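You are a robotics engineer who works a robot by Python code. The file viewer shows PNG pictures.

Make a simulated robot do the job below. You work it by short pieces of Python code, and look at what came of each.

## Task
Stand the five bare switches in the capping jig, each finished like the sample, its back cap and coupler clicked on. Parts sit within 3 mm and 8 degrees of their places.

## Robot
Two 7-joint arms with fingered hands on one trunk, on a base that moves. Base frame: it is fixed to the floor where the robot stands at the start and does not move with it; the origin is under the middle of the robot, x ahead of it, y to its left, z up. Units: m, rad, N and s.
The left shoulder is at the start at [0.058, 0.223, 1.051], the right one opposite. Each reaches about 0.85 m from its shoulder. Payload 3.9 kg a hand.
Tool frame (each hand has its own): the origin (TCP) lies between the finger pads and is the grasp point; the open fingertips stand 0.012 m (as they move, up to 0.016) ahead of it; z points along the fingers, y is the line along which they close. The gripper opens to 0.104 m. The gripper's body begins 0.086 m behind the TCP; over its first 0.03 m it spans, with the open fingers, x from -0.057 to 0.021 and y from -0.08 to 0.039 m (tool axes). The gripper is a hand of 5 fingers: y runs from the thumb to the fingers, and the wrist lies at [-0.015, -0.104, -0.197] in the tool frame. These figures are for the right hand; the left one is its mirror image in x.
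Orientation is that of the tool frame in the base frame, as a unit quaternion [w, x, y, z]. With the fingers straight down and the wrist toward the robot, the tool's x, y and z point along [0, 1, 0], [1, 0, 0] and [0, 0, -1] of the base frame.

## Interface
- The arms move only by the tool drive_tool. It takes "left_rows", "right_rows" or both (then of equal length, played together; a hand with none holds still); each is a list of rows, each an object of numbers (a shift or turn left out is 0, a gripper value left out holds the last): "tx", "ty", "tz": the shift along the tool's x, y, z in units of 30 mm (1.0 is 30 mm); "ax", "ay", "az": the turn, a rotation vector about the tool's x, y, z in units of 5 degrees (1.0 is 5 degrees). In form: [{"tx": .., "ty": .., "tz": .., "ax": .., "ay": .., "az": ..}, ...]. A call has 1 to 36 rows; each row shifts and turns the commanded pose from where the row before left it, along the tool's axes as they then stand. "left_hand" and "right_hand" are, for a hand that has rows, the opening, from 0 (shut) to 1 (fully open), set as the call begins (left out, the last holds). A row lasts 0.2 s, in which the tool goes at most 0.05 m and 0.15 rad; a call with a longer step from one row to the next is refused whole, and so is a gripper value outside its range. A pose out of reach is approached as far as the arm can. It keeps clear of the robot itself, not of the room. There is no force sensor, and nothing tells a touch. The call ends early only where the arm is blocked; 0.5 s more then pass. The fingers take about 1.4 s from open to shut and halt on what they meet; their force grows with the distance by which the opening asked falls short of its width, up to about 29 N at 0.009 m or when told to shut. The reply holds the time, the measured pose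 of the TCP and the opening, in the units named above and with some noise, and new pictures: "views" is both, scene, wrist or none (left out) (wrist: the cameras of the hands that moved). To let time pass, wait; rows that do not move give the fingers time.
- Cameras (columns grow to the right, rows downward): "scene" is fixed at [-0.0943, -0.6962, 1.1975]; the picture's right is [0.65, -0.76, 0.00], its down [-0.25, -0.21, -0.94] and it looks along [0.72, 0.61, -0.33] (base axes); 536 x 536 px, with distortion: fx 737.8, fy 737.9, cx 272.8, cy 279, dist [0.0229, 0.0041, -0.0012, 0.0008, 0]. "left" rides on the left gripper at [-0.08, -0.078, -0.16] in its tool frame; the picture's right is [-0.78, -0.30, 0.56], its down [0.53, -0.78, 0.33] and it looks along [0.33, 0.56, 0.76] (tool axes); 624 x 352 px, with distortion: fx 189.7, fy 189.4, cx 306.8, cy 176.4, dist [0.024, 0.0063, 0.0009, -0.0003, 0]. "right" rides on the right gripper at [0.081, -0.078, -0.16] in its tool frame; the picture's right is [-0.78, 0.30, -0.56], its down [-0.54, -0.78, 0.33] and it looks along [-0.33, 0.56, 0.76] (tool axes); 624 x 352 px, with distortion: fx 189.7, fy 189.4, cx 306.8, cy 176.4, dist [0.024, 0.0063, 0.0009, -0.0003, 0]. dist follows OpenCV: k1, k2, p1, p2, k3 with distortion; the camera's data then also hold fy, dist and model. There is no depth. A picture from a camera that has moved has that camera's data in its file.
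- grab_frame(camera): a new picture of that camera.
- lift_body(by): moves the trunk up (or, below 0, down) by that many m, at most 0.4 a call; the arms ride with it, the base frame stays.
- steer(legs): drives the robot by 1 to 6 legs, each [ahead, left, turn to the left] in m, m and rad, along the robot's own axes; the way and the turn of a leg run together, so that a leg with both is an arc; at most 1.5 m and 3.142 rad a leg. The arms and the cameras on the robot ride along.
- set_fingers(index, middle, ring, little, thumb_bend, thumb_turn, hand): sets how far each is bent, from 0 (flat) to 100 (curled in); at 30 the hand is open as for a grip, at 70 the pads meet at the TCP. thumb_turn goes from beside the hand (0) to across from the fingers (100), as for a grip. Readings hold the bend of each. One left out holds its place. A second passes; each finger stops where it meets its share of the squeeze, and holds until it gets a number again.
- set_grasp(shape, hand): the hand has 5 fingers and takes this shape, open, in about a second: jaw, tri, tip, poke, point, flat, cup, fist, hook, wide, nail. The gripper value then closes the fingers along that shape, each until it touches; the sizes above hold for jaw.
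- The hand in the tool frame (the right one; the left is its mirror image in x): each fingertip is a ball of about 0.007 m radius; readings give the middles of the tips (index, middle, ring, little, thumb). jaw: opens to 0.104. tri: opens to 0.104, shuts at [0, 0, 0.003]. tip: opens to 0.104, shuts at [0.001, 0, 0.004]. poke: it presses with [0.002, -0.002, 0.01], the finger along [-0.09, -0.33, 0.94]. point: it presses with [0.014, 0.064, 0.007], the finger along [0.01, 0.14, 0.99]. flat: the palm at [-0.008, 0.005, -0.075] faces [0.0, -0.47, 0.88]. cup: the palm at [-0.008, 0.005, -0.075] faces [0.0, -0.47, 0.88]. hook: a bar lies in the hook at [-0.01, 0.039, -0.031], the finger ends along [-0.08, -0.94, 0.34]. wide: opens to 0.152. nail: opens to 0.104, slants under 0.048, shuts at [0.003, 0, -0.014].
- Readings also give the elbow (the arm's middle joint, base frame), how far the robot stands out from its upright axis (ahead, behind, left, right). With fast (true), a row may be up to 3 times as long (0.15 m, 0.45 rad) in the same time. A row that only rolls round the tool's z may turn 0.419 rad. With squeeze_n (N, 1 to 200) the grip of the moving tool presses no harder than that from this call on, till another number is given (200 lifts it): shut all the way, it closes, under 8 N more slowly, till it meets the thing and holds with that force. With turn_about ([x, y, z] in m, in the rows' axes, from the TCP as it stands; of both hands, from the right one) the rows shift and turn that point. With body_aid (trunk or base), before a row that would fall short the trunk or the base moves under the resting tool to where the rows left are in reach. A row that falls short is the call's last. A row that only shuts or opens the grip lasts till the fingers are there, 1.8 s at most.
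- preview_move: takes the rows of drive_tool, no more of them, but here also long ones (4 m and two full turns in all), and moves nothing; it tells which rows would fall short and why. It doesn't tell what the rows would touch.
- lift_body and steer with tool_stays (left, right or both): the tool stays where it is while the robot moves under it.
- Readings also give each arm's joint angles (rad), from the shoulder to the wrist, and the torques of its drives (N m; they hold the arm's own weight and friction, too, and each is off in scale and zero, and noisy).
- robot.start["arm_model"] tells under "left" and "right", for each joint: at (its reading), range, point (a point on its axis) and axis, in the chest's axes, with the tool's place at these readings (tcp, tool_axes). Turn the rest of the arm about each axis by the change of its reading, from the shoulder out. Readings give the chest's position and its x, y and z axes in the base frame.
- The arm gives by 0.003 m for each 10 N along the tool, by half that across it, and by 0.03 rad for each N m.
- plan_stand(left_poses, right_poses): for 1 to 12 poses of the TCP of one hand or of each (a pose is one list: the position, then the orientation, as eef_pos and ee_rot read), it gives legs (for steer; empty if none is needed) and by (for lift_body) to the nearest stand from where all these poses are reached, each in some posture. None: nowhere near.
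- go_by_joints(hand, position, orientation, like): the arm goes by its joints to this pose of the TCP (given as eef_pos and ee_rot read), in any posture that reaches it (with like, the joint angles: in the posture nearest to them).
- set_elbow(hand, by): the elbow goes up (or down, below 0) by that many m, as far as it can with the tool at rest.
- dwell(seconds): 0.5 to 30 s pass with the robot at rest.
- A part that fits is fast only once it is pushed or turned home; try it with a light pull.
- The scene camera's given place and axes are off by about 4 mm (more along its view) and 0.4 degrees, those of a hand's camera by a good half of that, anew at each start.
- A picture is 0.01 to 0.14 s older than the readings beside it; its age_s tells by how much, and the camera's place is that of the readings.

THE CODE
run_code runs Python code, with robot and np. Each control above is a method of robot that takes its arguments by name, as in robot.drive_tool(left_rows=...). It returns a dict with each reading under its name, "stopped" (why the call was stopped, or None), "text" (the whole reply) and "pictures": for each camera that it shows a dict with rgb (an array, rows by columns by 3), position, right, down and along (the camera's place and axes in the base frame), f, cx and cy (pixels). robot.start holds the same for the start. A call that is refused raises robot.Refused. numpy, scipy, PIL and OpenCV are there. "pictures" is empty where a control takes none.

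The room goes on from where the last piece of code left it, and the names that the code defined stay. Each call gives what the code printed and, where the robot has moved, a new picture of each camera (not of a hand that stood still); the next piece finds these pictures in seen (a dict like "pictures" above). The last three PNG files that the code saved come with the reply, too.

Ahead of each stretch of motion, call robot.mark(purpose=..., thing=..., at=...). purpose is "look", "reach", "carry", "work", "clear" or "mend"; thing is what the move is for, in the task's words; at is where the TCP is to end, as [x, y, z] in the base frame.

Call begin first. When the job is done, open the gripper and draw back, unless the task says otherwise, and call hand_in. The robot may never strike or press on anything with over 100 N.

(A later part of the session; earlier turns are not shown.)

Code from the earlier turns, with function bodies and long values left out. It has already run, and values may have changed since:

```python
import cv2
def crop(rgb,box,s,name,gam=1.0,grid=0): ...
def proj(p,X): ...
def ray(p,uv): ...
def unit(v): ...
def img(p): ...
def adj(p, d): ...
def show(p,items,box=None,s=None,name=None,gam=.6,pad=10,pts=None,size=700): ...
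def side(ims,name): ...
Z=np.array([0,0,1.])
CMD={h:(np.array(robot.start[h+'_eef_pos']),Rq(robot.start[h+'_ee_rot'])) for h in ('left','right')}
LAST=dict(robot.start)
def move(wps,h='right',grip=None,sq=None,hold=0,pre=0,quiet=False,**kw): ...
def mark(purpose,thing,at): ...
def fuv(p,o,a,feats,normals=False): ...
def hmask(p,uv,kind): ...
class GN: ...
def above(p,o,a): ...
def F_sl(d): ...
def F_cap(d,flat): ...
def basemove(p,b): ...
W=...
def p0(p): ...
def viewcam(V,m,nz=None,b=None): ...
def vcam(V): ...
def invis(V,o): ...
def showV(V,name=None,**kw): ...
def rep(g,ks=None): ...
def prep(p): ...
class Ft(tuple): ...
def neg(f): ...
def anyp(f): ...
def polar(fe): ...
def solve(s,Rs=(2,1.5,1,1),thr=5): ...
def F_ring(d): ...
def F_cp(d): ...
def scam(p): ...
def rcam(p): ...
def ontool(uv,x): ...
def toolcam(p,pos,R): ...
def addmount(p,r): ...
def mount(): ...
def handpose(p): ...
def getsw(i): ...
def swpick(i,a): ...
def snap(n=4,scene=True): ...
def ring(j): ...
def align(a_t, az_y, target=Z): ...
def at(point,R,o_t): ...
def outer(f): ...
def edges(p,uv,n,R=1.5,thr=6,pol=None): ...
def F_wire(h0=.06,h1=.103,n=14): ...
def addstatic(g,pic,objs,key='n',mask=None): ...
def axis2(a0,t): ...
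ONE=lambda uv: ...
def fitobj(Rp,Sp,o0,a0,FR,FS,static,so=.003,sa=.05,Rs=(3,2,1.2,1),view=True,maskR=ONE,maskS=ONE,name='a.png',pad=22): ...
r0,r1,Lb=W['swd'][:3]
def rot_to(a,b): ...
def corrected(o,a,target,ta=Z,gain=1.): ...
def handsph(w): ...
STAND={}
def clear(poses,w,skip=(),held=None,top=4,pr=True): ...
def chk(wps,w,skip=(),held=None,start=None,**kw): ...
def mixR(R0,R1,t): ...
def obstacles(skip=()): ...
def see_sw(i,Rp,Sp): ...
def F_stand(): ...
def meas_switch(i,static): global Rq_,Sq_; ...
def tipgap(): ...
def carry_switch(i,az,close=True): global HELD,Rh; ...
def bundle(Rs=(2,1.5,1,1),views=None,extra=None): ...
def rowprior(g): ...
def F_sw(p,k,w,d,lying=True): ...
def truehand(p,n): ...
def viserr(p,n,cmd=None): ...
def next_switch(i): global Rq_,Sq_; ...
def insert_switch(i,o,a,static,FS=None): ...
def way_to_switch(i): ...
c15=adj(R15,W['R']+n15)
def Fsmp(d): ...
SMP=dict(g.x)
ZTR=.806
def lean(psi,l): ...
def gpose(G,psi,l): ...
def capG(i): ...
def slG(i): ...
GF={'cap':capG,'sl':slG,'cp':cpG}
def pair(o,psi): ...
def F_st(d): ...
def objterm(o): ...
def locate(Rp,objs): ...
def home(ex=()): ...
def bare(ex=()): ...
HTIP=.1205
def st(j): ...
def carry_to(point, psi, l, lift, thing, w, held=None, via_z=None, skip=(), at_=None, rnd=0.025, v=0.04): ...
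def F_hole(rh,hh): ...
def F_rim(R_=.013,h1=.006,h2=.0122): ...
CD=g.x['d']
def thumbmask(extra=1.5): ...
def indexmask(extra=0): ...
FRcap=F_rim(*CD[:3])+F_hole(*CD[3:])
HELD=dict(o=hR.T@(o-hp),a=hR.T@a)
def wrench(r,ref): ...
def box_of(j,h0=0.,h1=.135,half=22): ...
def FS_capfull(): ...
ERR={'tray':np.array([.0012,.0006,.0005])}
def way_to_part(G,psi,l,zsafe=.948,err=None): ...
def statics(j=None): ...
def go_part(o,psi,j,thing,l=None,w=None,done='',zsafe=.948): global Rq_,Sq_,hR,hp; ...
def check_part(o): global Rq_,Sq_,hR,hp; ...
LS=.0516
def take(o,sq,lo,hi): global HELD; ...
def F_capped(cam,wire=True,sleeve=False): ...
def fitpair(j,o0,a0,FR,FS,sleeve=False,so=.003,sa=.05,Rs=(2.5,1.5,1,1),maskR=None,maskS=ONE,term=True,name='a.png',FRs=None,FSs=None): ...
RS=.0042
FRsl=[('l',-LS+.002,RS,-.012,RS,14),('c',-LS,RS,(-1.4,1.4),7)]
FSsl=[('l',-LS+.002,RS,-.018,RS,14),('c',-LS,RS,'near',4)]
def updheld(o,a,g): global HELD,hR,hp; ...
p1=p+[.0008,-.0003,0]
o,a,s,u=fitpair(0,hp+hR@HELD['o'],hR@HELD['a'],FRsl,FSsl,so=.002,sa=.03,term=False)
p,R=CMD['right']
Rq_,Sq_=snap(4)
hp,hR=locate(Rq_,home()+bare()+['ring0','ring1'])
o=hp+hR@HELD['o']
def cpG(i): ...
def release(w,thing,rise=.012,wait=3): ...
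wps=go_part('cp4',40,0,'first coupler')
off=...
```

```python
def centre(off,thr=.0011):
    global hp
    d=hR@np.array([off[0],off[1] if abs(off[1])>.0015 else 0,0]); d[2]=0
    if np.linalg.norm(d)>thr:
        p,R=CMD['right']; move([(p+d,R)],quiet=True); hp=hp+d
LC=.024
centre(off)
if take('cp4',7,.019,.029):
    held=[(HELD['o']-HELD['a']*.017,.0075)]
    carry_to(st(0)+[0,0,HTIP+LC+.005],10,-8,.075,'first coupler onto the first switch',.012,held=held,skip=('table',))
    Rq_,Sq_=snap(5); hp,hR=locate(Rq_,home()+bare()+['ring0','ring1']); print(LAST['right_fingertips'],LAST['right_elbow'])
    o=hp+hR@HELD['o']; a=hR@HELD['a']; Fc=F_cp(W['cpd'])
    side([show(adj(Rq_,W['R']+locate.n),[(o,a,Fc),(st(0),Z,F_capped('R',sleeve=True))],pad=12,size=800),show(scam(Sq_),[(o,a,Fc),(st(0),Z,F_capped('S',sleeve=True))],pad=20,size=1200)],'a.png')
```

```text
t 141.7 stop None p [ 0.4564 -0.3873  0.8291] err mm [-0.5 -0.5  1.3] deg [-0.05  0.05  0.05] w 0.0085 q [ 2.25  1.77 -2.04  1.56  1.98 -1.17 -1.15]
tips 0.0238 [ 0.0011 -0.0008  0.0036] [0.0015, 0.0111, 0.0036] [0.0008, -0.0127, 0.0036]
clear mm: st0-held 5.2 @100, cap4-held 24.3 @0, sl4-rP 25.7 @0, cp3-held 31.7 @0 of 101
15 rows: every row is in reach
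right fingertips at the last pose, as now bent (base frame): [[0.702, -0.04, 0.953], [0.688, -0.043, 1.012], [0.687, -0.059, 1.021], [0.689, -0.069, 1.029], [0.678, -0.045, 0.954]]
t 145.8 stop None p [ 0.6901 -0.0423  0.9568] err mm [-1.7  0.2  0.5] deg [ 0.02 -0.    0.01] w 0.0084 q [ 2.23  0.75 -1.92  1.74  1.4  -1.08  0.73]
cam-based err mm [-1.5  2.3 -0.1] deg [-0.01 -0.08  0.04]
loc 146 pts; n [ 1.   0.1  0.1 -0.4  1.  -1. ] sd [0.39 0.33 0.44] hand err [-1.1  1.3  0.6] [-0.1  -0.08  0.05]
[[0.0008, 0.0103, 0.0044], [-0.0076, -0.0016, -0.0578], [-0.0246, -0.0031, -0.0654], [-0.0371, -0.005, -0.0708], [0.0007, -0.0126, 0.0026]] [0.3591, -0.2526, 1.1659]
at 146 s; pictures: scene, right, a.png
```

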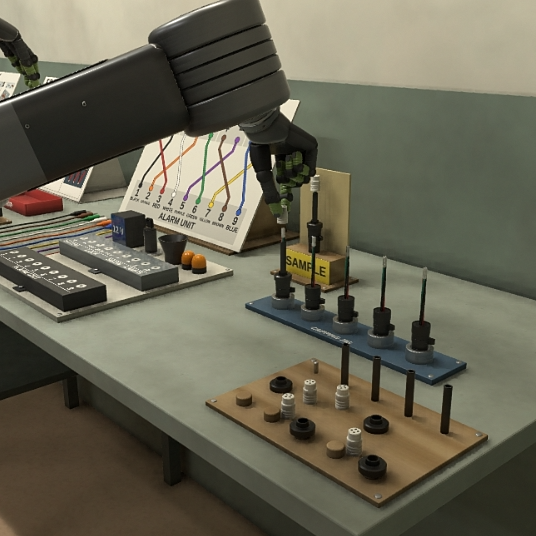

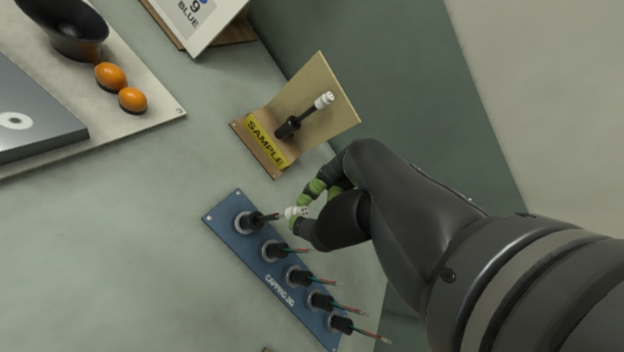

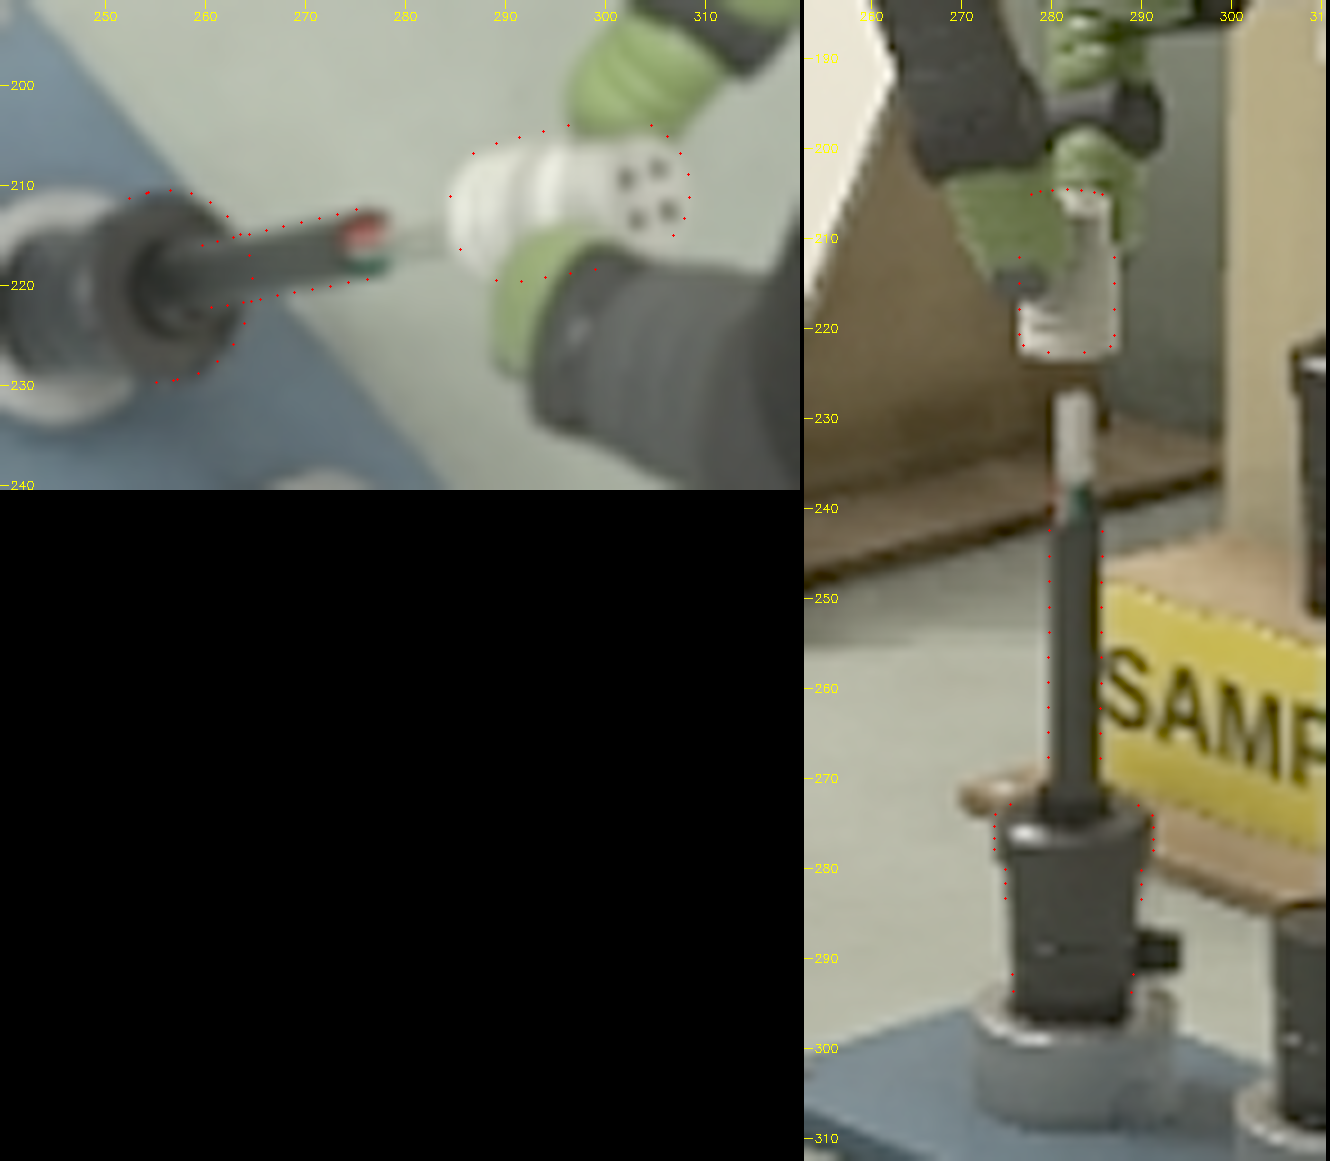

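```python
from scipy.ndimage import gaussian_filter, minimum_filter
def holes(p,uv0):
    x0,y0=int(uv0[0])-9,int(uv0[1])-9; s=6
    I=cv2.resize(img(p).mean(2)[y0:y0+19,x0:x0+19],None,fx=s,fy=s,interpolation=cv2.INTER_CUBIC)
    Hxx=gaussian_filter(I,5,order=(0,2));Hyy=gaussian_filter(I,5,order=(2,0));Hxy=gaussian_filter(I,5,order=(1,1))
    lam=(Hxx+Hyy)/2-np.sqrt(((Hxx-Hyy)/2)**2+Hxy**2)
    ys,xs=np.where((-lam==minimum_filter(-lam,13))&(lam>0)); P_=np.c_[(xs+.5)/s-.5+x0,(ys+.5)/s-.5+y0]; sc=lam[ys,xs]
    k=np.linalg.norm(P_-uv0,axis=1)<5.5; P_=P_[k]; sc=sc[k]; i=np.argsort(-sc)[:4]; P_=P_[i]
    if len(P_)<4: return None
    c=P_.mean(0); rr=np.linalg.norm(P_-c,axis=1)
    return c if rr.min()>2 and rr.max()<3.9 else None
_fp=fitpair
def fitpair(j,o0,a0,FR,FS,sleeve=False,so=.003,sa=.05,Rs=(2.5,1.5,1,1),maskR=None,maskS=ONE,term=True,name='a.png',FRs=None,FSs=None,ptR=None,pinch=None):
    g=GN(); g.var('n',np.zeros(6),[.0007]*3+[.0015]*3); g.var('o',o0,so); g.var('t',[0,0],sa); g.var('s',st(j),[.001,.001,.0003]); g.var('u',[0,0],.004)
    for b in ('br','bs','br2','bs2'): g.var(b,[0],.25)
    a0=unit(a0); addstatic(g,Rq_,home()+bare([j])+['ring%d'%k for k in range(5) if k>=j-1]); mr=maskR or thumbmask()
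    cam=lambda n:adj(Rq_,W['R']+n); FRs=FRs or F_capped('R',sleeve=sleeve); FSs=FSs or F_capped('S',sleeve=sleeve)+([anyp(('l',.109,.0021,.117,.0021,4))] if term else [])
    if ptR is not None: g.res(['n','o'],lambda n,o:(proj(cam(n),o)-ptR)/.2)
    if pinch is not None:
        my=tipgap()[1][1]
        def pf(n,o,t):
            hp_,hR_=truehand(Rq_,n); return ((hR_.T@(o-axis2(a0,t)*pinch-hp_))[1]-my)/.0007
        g.res(['n','o','t'],pf)
    g.edge(['n','o','t'],lambda n,o,t:(cam(n),o,axis2(a0,t),FR),'R','br',mask=mr); g.T[-1]['name']='objR'
    g.edge(['o','t'],lambda o,t:(scam(Sq_),o,axis2(a0,t),FS),'S','bs',mask=maskS); g.T[-1]['name']='objS'
    g.edge(['n','s','u'],lambda n,s,u:(cam(n),s,axis2(Z,u),FRs),'R','br2',mask=mr); g.T[-1]['name']='swR'
    g.edge(['s','u'],lambda s,u:(scam(Sq_),s,axis2(Z,u),FSs),'S','bs2',mask=ONE); g.T[-1]['name']='swS'
    g.solve(Rs); o=g.x['o']; a=axis2(a0,g.x['t']); s=g.x['s']; u=axis2(Z,g.x['u'])
    print(' '.join('%s:%d/%.2f'%(t['name'],t['n'],t['rms']) for t in g.T[-4:]),'n',(g.x['n']*1000).round(1),'hand err',*viserr(Rq_,g.x['n']))
    print('part',o,'sd',(g.sd['o']*1000).round(2),'axis',a,np.degrees(g.sd['t']).round(2),'| switch',((s-st(j))*1000).round(2),'axis',u)
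    side([show(cam(g.x['n']),[(o,a,FR),(s,u,FRs)],pad=8,size=750,pts=o),show(scam(Sq_),[(o,a,FS),(s,u,FSs)],pad=14,size=1100)],name)
    fitpair.g=g; return o,a,s,u
RC=.0073
FRcp=[neg(('c',-LC,RC,(-1.4,1.4),9)),neg(('l',-LC+.001,RC,-.012,RC,5))]
FScp=[neg(('c',-LC,RC,'near',7)),neg(('l',-LC+.001,RC,-LC+.0075,RC,5)),neg(('l',-LC+.008,RC,-LC+.013,RC,3,(1,)))]
def meas_cp(j,o,a,**kw):
    c=holes(Rq_,proj(adj(Rq_,W['R']+locate.n),o)); print('holes',c)
    return fitpair(j,o,a,FRcp,FScp,sleeve=True,ptR=c,pinch=.005,**kw)
HTIP=.121
o,a,s,u=meas_cp(0,o,a)
print('coupler end - lead tip (mm)',((o-a*LC)-(s+u*HTIP))*1000)
```

```text
holes [304.3333 210.9583]
objR:11/0.34 objS:20/0.13 swR:28/0.25 swS:46/0.27 n [ 1.2  0.1  0.  -0.5  0.8 -0.8] hand err [-1.1  1.3  0.7] [-0.09 -0.07  0.04]
part [ 0.6893 -0.0424  0.9589] sd [0.32 0.3  0.29] axis [-0.0168 -0.0016  0.9999] [0.96 1.01] | switch [ 0.01  0.08 -0.02] axis [-0.0002 -0.0007  1.    ]
coupler end - lead tip (mm) [-1.3377  0.5123  5.5088]
at 146 s; pictures: a.png
```

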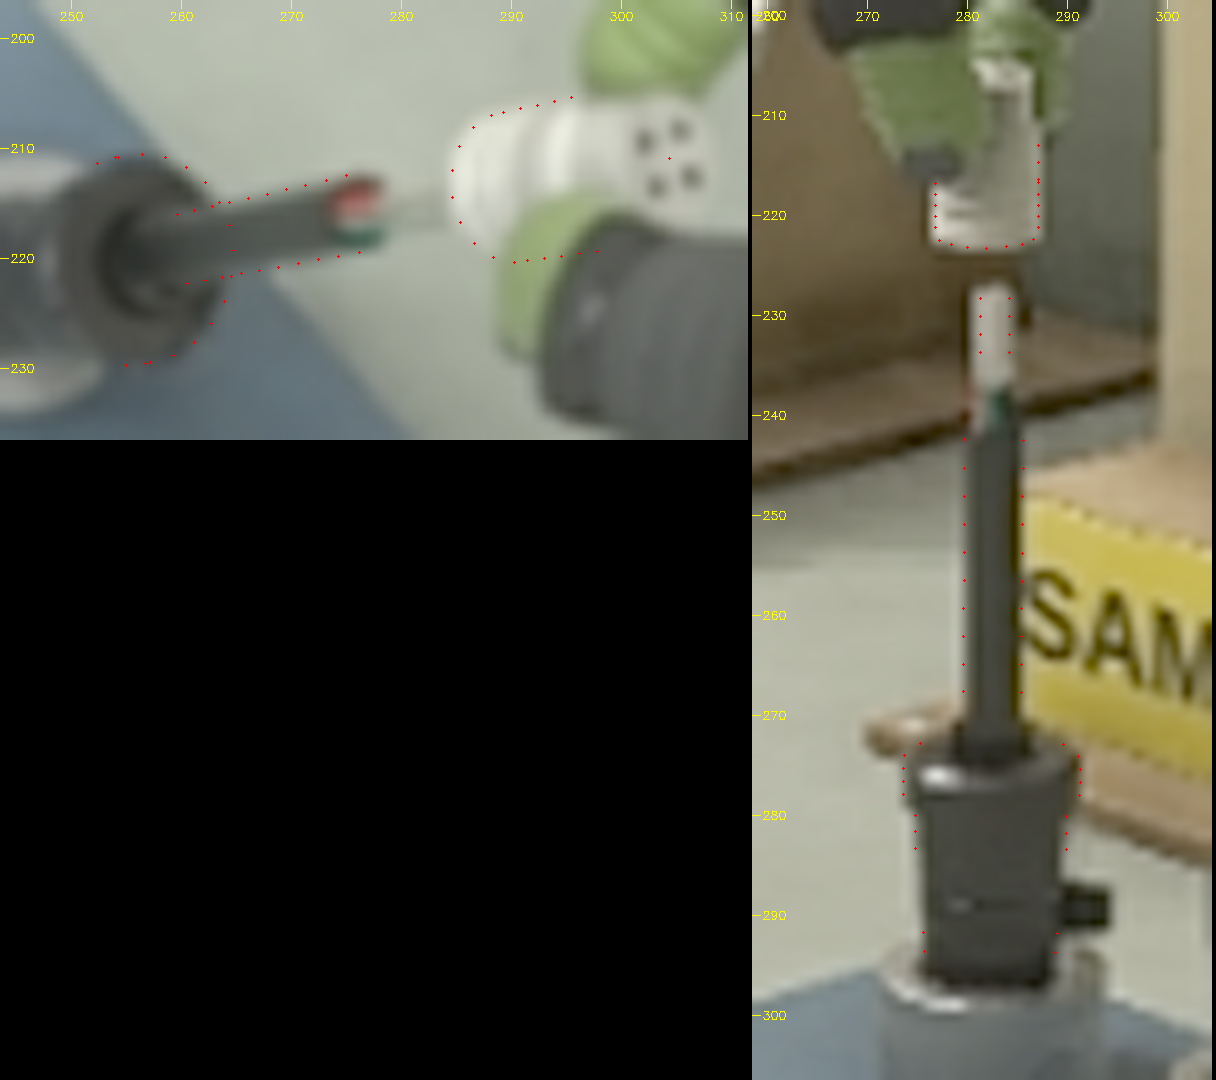

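```python
updheld(o,a,fitpair.g)
tip=s+u*HTIP
pc,Rc_=corrected(o-a*LC,a,tip+[-.0003,0,0],gain=.5)
mark('carry','first coupler onto the lead tips',pc-[0,0,.017])
move([(pc+[0,0,.002],Rc_),(pc-[0,0,.0165],Rc_)],v=.005,rnd=.001)
Rq_,Sq_=snap(4); hp,hR=locate(Rq_,home()+bare()+['ring0','ring1'])
o,a,s,u=meas_cp(0,hp+hR@HELD['o'],hR@HELD['a'],term=False)
print('coupler top above key end',(o-s)*1000,'in hand',hR.T@(o-hp),LAST['right_fingertips'][0],LAST['right_fingertips'][4])
```

```text
in hand {'o': array([-0.0013, -0.0016, -0.0018]), 'a': array([-0.1409, -0.0155, -0.9899])}
t 147.5 stop None p [ 0.6927 -0.0431  0.9357] err mm [-0.3 -0.1  1.4] deg [ 0.01  0.16 -0.04] w 0.0084 q [ 2.19  0.75 -1.95  1.74  1.36 -1.05  0.74]
cam-based err mm [-1.3 -0.8  1.1] deg [ 0.07  0.1  -0.12]
loc 140 pts; n [-0.3 -1.3 -0.1  1.  -0.4 -1.6] sd [0.38 0.3  0.42] hand err [-0.5  0.5  1.3] [ 0.05  0.11 -0.  ]
holes [304.2917 210.9583]
objR:11/0.30 objS:20/0.18 swR:28/0.24 swS:38/0.18 n [-0.2 -1.3 -0.2  1.2 -0.8 -1.8] hand err [-0.6  0.6  1.4] [0.06 0.13 0.01]
part [ 0.6909 -0.0436  0.9376] sd [0.32 0.3  0.31] axis [ 0.0102 -0.011   0.9999] [0.99 1.02] | switch [-0.1  -0.04  0.04] axis [-0.0004 -0.0007  1.    ]
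coupler top above key end [ -0.001   -0.6558 129.1305] in hand [-0.0011 -0.0018 -0.0019] [0.0008, 0.0103, 0.0044] [0.0007, -0.0126, 0.0026]
at 148 s; pictures: scene, right, a.png
```

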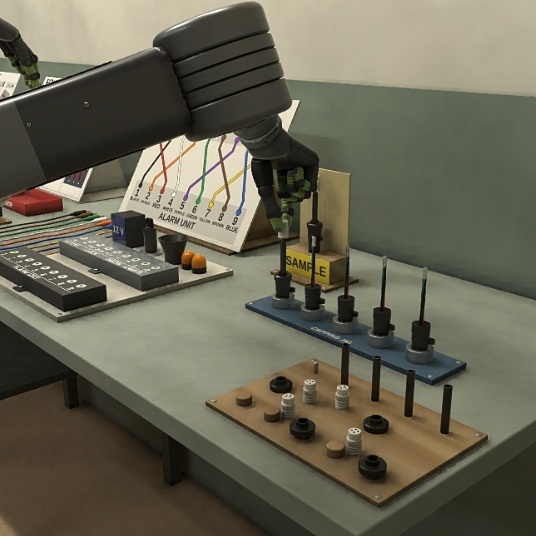

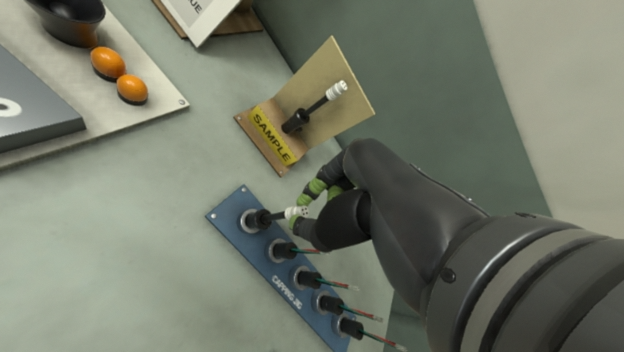

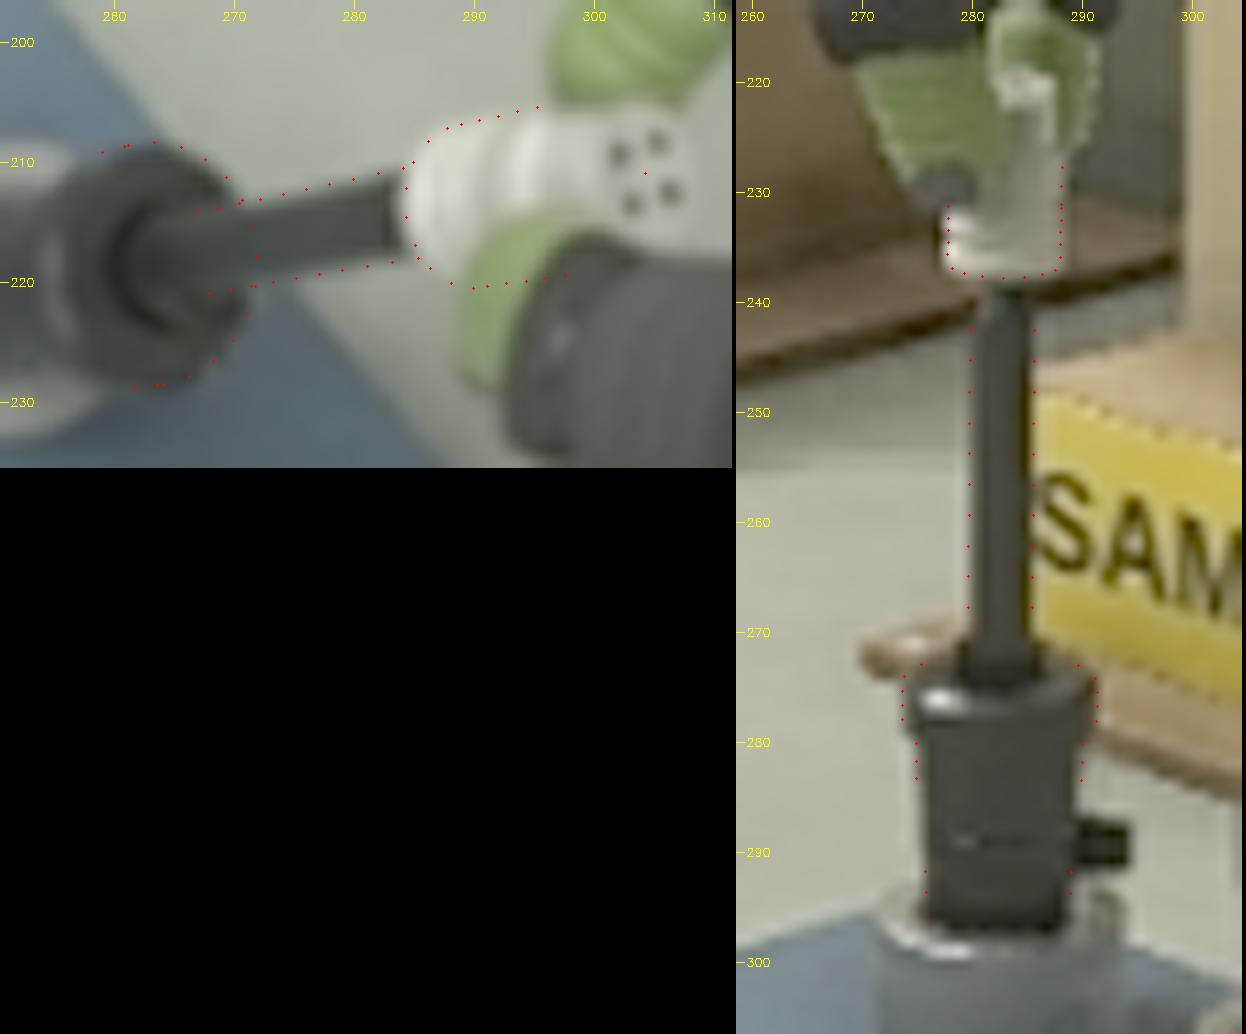

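```python
ref=dict(LAST); p,R=CMD['right']
mark('work','press the first coupler home',p-[0,0,.008])
move([(p+[0,.0004,-.008],R)],v=.0025,sq=10,grip=0,pre=1,hold=2)
print('force',wrench(LAST,ref))
Rq_,Sq_=snap(4); hp,hR=locate(Rq_,home()+bare()+['ring0','ring1'])
o,a,s,u=meas_cp(0,st(0)+[0,0,.1268],Z,term=False)
print('coupler top above key end',(o-s)*1000,'in hand',hR.T@(o-hp),LAST['right_fingertips'][0],LAST['right_fingertips'][4])
```

```text
t 149.2 stop None p [ 0.6917 -0.0416  0.9327] err mm [-1.3  1.   6.4] deg [-0.03 -0.24  0.06] w 0.0086 q [ 2.18  0.75 -1.95  1.74  1.34 -1.04  0.76]
force [1.6 1.4 5.5]
cam-based err mm [-0.5  2.   5.9] deg [ 0.11 -0.28  0.06]
loc 139 pts; n [ 0.1 -0.3  0.  -0.1  0.1 -0.3] sd [0.37 0.3  0.42] hand err [-0.2  2.1  6.1] [ 0.1  -0.27  0.07]
holes [305.7917 211.2917]
objR:10/0.19 objS:19/0.16 swR:28/0.22 swS:36/0.28 n [ 0.3 -0.3  0.2 -0.1 -0.3  0.2] hand err [-0.1  2.   6. ] [ 0.13 -0.27  0.06]
part [ 0.6919 -0.0431  0.9349] sd [0.33 0.31 0.32] axis [ 0.0102 -0.006   0.9999] [1.03 1.03] | switch [ 0.53  0.04 -0.08] axis [ 0.0032 -0.0017  1.    ]
coupler top above key end [  0.3418  -0.2329 126.4979] in hand [-0.0028 -0.0013 -0.0021] [0.0008, 0.0103, 0.0044] [0.0007, -0.0126, 0.0026]
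at 149 s; pictures: scene, right, a.png
```

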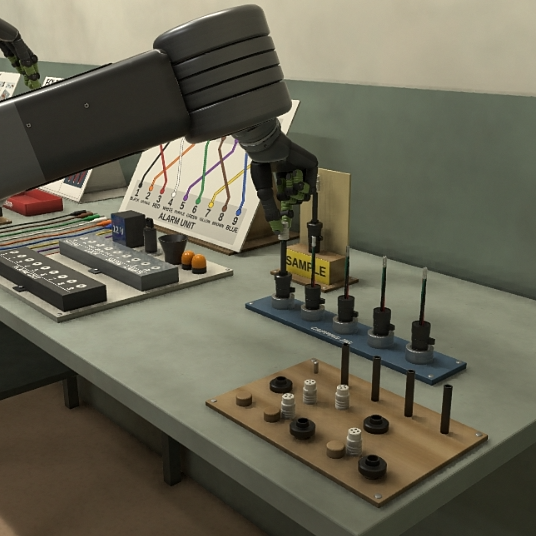

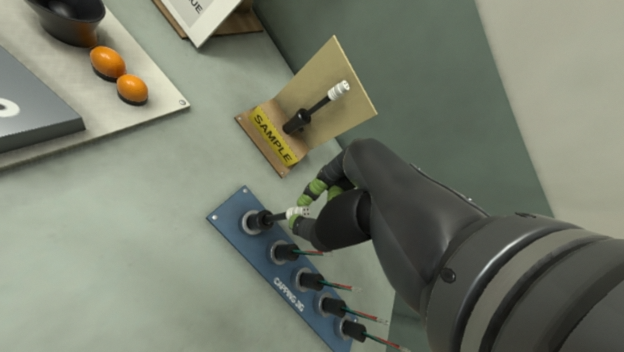

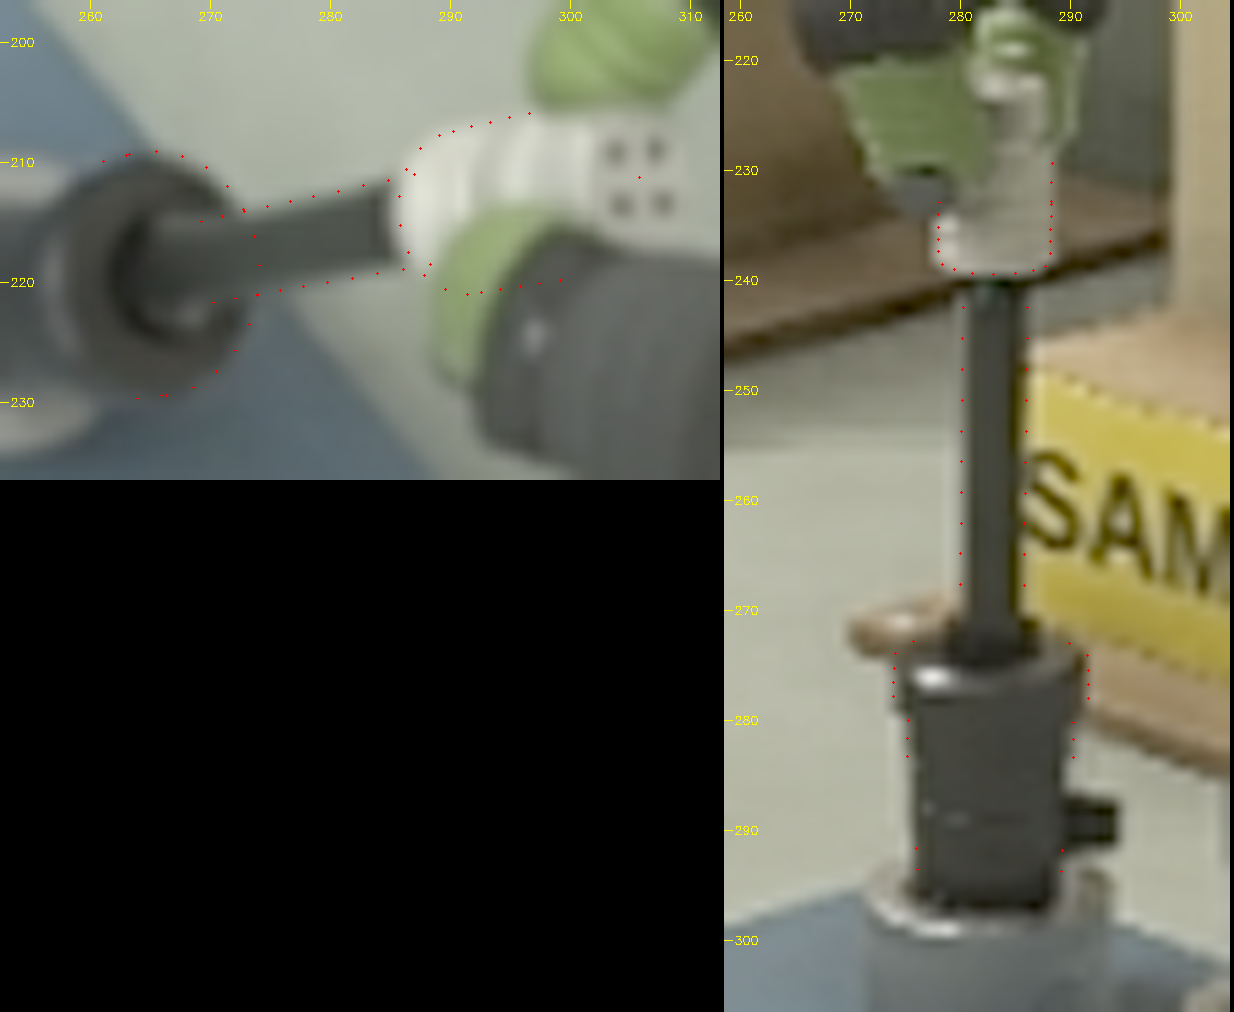

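```python
def lugshift(Sa,Sb,j):
    # vertical travel of the switch's lug between two scene pictures, mm
    c=proj(scam(Sa),st(j)+[0,0,.027]); sc=np.linalg.norm(proj(scam(Sa),st(j)+[0,0,.028])-c)
    u=int(round(c[0]+.0145/.001*sc*1.03)); v=int(round(c[1])); out=[]
    for S_ in (Sa,Sb):
        pr=img(S_).mean(2)[v-10:v+6,u-1:u+1].mean(1); w=np.clip(np.percentile(pr,80)*.62-pr,0,None); out.append((w*np.arange(len(w))).sum()/w.sum())
    return (out[0]-out[1])/sc
def pull(j,dz,thing,top=.135):
    global Rq_,Sq_
    Sa=Sq_; p,R=CMD['right']; mark('work','light pull on the '+thing,p+[0,0,dz])
    move([(p+[0,0,dz],R)],v=.004); Rq_,Sq_=snap(3)
    side([crop(Sa['rgb'],box_of(j,0,top,17),10,None,.55,10),crop(Sq_['rgb'],box_of(j,0,top,17),10,None,.55,10)],'b.png')
    d=lugshift(Sa,Sq_,j); print('switch came up by %.1f mm'%d); return d
d=pull(0,.010,'first coupler')
```

```text
t 150.7 stop None p [ 0.6937 -0.0444  0.9373] err mm [ 0.7 -1.8  1. ] deg [ 0.1   0.09 -0.03] w 0.0091 q [ 2.19  0.75 -1.94  1.74  1.36 -1.05  0.74]
cam-based err mm [-0.8 -2.1  0.5] deg [ 0.05  0.01 -0.02]
switch came up by 2.5 mm
at 151 s; pictures: scene, right, b.png
```

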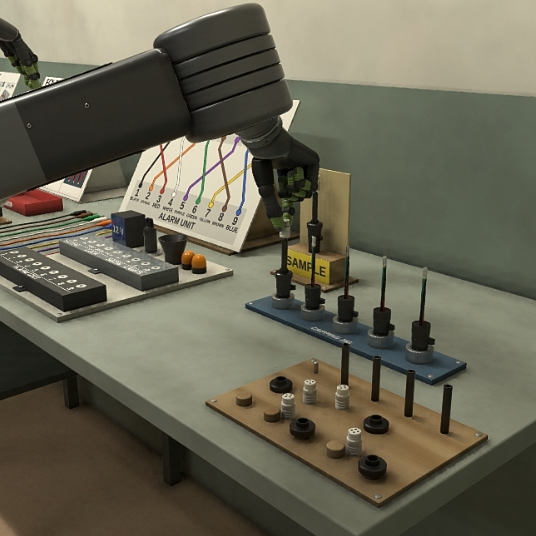

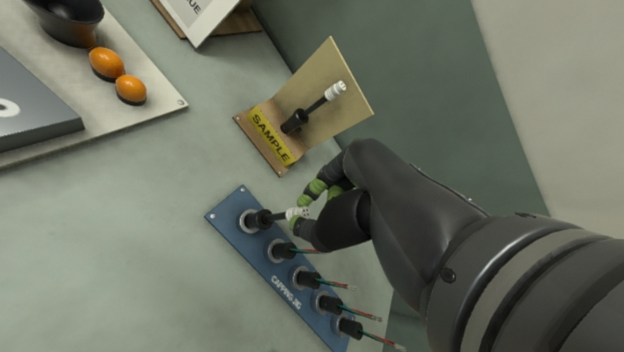

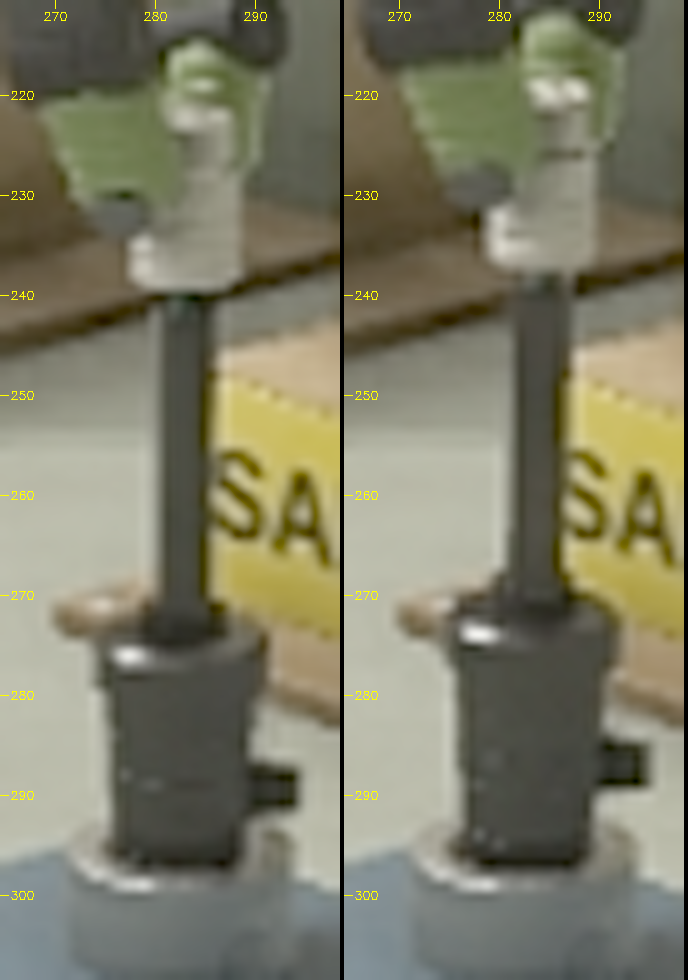

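```python
p,R=CMD['right']
move([(p+[-.0003,.0008,-.0042],R)],v=.003)
STAND[0]='cp'
def capG(i): return np.r_[W['cap%d'%i],max(W['zcap'][i%2]-.0072,ZTR+.0068)]
GF['cap']=capG; ERR['tray']=np.array([.0006,.0008,.0004])
release(.035,'first coupler, clicked on',rise=.02)
wps=go_part('cap2',10,1,'second back cap',zsafe=.96)
if wps:
    move(wps,rnd=.015); off=check_part('cap2')
```

```text
t 151.5 stop None p [ 0.691  -0.0413  0.9337] err mm [-1.7  0.5  1.6] deg [ 0.02 -0.   -0.03] w 0.0091 q [ 2.18  0.75 -1.94  1.75  1.35 -1.05  0.75]
clear mm: cp3-lP 17.7 @89, cp1-ixT 18.0 @89, st0-ixT 23.4 @4, cp2-mP 24.0 @89 of 90
14 rows: every row is in reach
right fingertips at the last pose, as now bent (base frame): [[0.45, -0.286, 0.815], [0.425, -0.308, 0.864], [0.425, -0.326, 0.87], [0.425, -0.339, 0.874], [0.4, -0.295, 0.816]]
t 158.1 stop None p [ 0.426  -0.2911  0.8191] err mm [-0.3 -0.4  0.3] deg [-0.05 -0.22 -0.09] w 0.0345 q [ 2.3   1.98 -2.07  1.97  1.71 -1.09 -0.26]
cam-based err mm [-0.6  0.5  0.3] deg [-0.09 -0.11 -0.08]
loc 185 pts; n [-0.1 -0.5 -0.6  0.8  1.1  0.8] sd [0.26 0.25 0.3 ] hand err [-0.4  0.9  1. ] [-0.09 -0.19 -0.12]
part - pinch (tool mm) [-0.1  0.6  1.2] gap 0.0511 elbow [0.0333, -0.31, 0.978]
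at 158 s; pictures: scene, right, a.png
```

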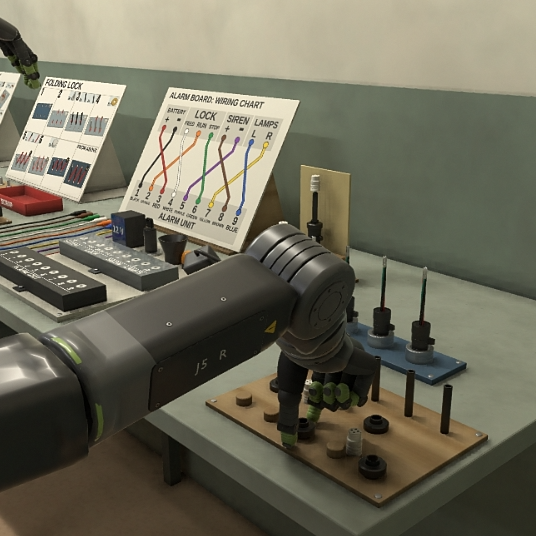

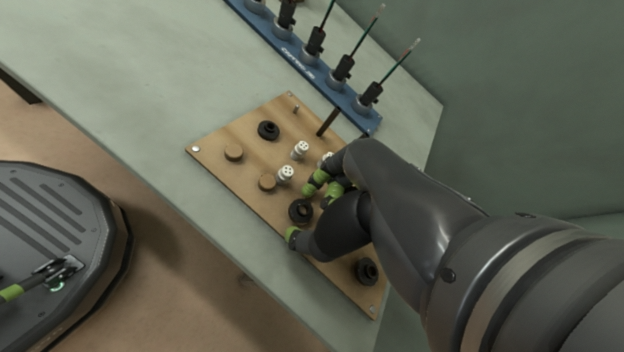

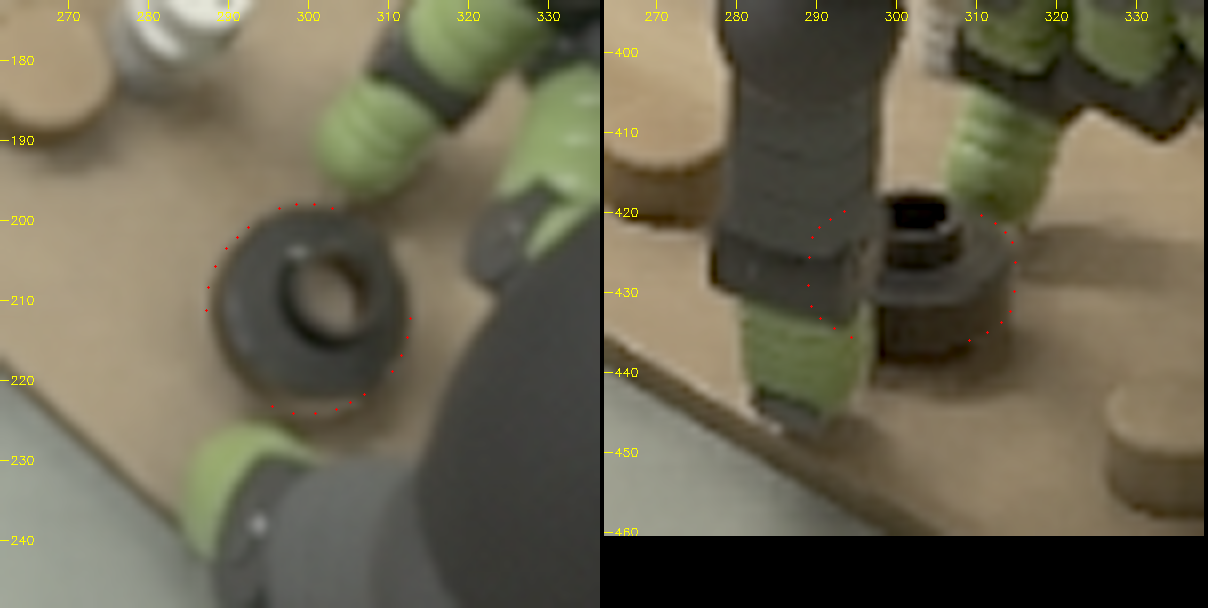

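```python
def meas_cap(j,o,a,hole=True,**kw):
    FS=[('l',-.0115,.0129,-.007,.0129,4,(1,)),('c',-.0122,.0129,(.25,1.2),6),('c',-.006,.0129,(1.8,2.3),3)]
    FRs=[('l',.036,r1,Lb-.002,r1,3),('c',Lb,r1,(1.6,4.7),12)] if hole else F_wire(.075,.103,10)
    FSs=[('l',.034,.011,.040,.011,4),('l',.018,.0096,.021,.0098,2)]+(F_wire(.058,.103,12) if hole else [])
    return fitpair(j,o,a,FRcap if hole else F_rim(*CD[:3]),FS,FRs=FRs,FSs=FSs,pinch=.008,**kw)
def cap_hover(o_,j,thing,psi=25):
    global Rq_,Sq_,hp,hR
    held=[(HELD['o']-HELD['a']*.004,.008)]
    if not carry_to(st(j)+[0,0,HTIP+.0122+.005],psi,10,.05,thing,.026,held=held,skip=('table',)): return None
    Rq_,Sq_=snap(5); hp,hR=locate(Rq_,home()+bare([j])+['ring%d'%k for k in range(5) if k>=j-1]); print(LAST['right_fingertips'][0],LAST['right_fingertips'][4],LAST['right_elbow'])
    o,a,s,u=meas_cap(j,hp+hR@HELD['o'],hR@HELD['a'],sa=.07)
    print('cap - tip (mm)',((o-a*.008)-(s+u*HTIP))*1000); updheld(o,a,fitpair.g); return o,a,s,u
if take('cap2',8,.033,.041): o,a,s,u=cap_hover('cap2',1,'second back cap onto the second switch')
```

```text
t 159.7 stop None p [ 0.4259 -0.2911  0.8192] err mm [-0.4 -0.4  0.4] deg [-0.05 -0.22 -0.09] w 0.0196 q [ 2.3   1.98 -2.07  1.97  1.71 -1.09 -0.26]
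tips 0.0352 [ 0.0004 -0.0017  0.0034] [0.0011, 0.0159, 0.0031] [-0.0003, -0.0193, 0.0037]
clear mm: st1-held 6.4 @77, cp1-ixT 18.6 @0, post-thT 31.0 @0, cp3-rD 31.5 @0 of 78
12 rows: every row is in reach
right fingertips at the last pose, as now bent (base frame): [[0.698, -0.095, 0.941], [0.688, -0.121, 0.996], [0.692, -0.139, 1.001], [0.697, -0.149, 1.004], [0.667, -0.111, 0.941]]
t 162.7 stop None p [ 0.6867 -0.1016  0.9427] err mm [ 1.5  1.6 -0.9] deg [-0.14  0.1   0.07] w 0.0196 q [ 2.19  0.93 -1.98  1.5   2.05 -0.91 -0.06]
cam-based err mm [ 1.4  1.3 -0.9] deg [-0.14  0.09  0.12]
loc 123 pts; n [-0.1 -0.6 -0.1  0.6 -0.1  0.4] sd [0.36 0.34 0.36] hand err [ 1.6  1.9 -0.6] [-0.11  0.08  0.11]
[0.0011, 0.0159, 0.0031] [-0.0003, -0.0193, 0.0037] [0.3223, -0.2884, 1.1378]
objR:35/0.17 objS:8/0.20 swR:14/0.18 swS:30/0.20 n [-0.2 -0.6 -0.1  0.6  0.   0.3] hand err [ 1.6  2.  -0.6] [-0.11  0.07  0.12]
part [ 0.6846 -0.1018  0.947 ] sd [0.38 0.29 0.52] axis [-0.0437 -0.0047  0.999 ] [1.41 1.47] | switch [-0.15 -0.19 -0.01] axis [-0.0004  0.0003  1.    ]
cap - tip (mm) [1.6331 1.9677 9.5488]
in hand {'o': array([ 0.0011, -0.0022, -0.0038]), 'a': array([ 0.1844, -0.0405, -0.982 ])}
at 163 s; pictures: scene, right, a.png
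```

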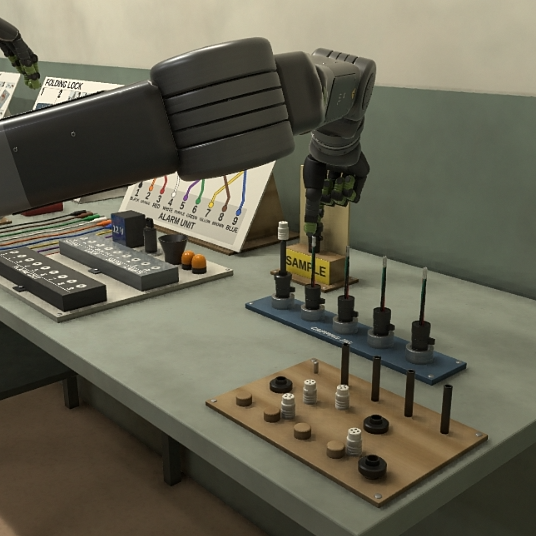

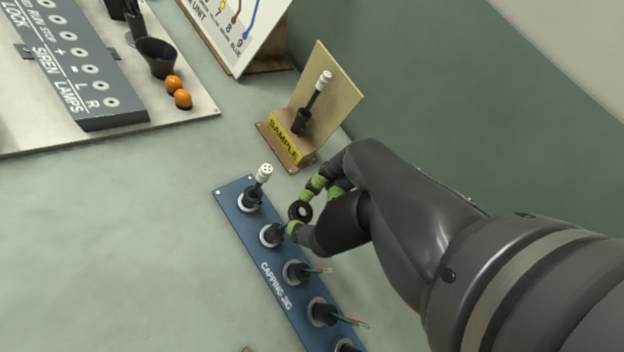

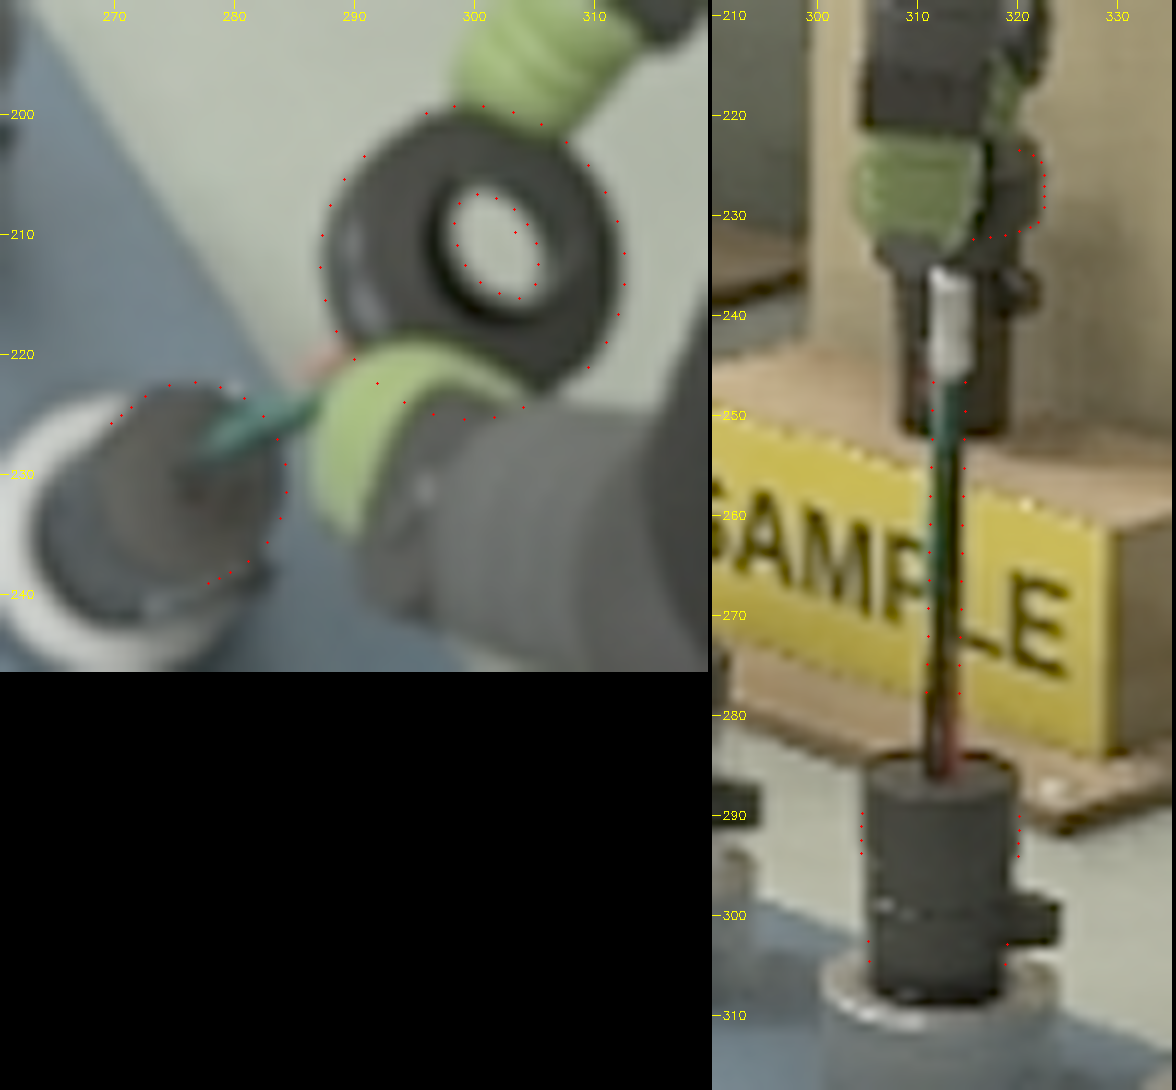

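```python
def herr(g=None): return viserr(Rq_,(g or fitpair.g).x['n'])[0]/1000
EDOWN=np.array([.0002,.0008,0])
def cap_down(j,o,a,s,u,thing):
    global Rq_,Sq_,hp,hR
    W['st%d'%j]=s[:2].copy(); e=herr(); adjust=(e-EDOWN)*[.6,.6,0]
    ob=o-a*.0122
    pc,Rc_=corrected(ob,a,np.r_[s[:2],ob[2]]+adjust,gain=.5)
    pe=pc+[0,0,s[2]+.0495-ob[2]]
    wps=[(pc-[0,0,.002],Rc_),(pe,Rc_)]
    if chk(wps,.024,skip=('st%d'%j,),rnd=.002)<.002: return
    mark('carry',thing,pe)
    move(wps,v=.012,rnd=.002)
    Rq_,Sq_=snap(5); hp,hR=locate(Rq_,home()+bare([j])+['ring%d'%k for k in range(5) if k>=j-1])
    o,a,s,u=meas_cap(j,hp+hR@HELD['o'],hR@HELD['a'],hole=False,sa=.02,so=.001)
    print('skirt - switch (mm)',((o-a*.0122)-s)*1000); return o,a,s,u
o,a,s,u=cap_down(1,o,a,s,u,'second back cap down the leads')
```

```text
clear mm: st2-lD 16.4 @11, ring1-ixT 32.6 @15, st0-ixT 34.1 @15, ring0-ixT 47.1 @15 of 16
t 165.3 stop None p [ 0.6846 -0.1042  0.8672] err mm [0.1 0.3 0.4] deg [0.07 0.03 0.1 ] w 0.0196 q [ 2.07  0.94 -2.02  1.52  2.01 -0.78 -0.09]
cam-based err mm [0.2 2.1 1.3] deg [ 0.11  0.   -0.02]
loc 111 pts; n [ 0.   0.5  0.6 -0.1 -0.4 -0.4] sd [0.29 0.24 0.26] hand err [0.2 1.7 0.6] [0.1  0.02 0.  ]
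objR:18/0.27 objS:11/0.16 swR:19/0.48 swS:11/0.22 n [ 0.1  0.5  0.6 -0.1 -0.5 -0.4] hand err [0.3 1.7 0.6] [0.1  0.02 0.  ]
part [ 0.6825 -0.1031  0.871 ] sd [0.37 0.27 0.42] axis [-0.0229 -0.0081  0.9997] [1.09 1.09] | switch [-0.07 -0.07 -0.  ] axis [-0.0001 -0.0006  1.    ]
skirt - switch (mm) [-0.4958  0.8369 50.3862]
at 165 s; pictures: scene, right, a.png
```

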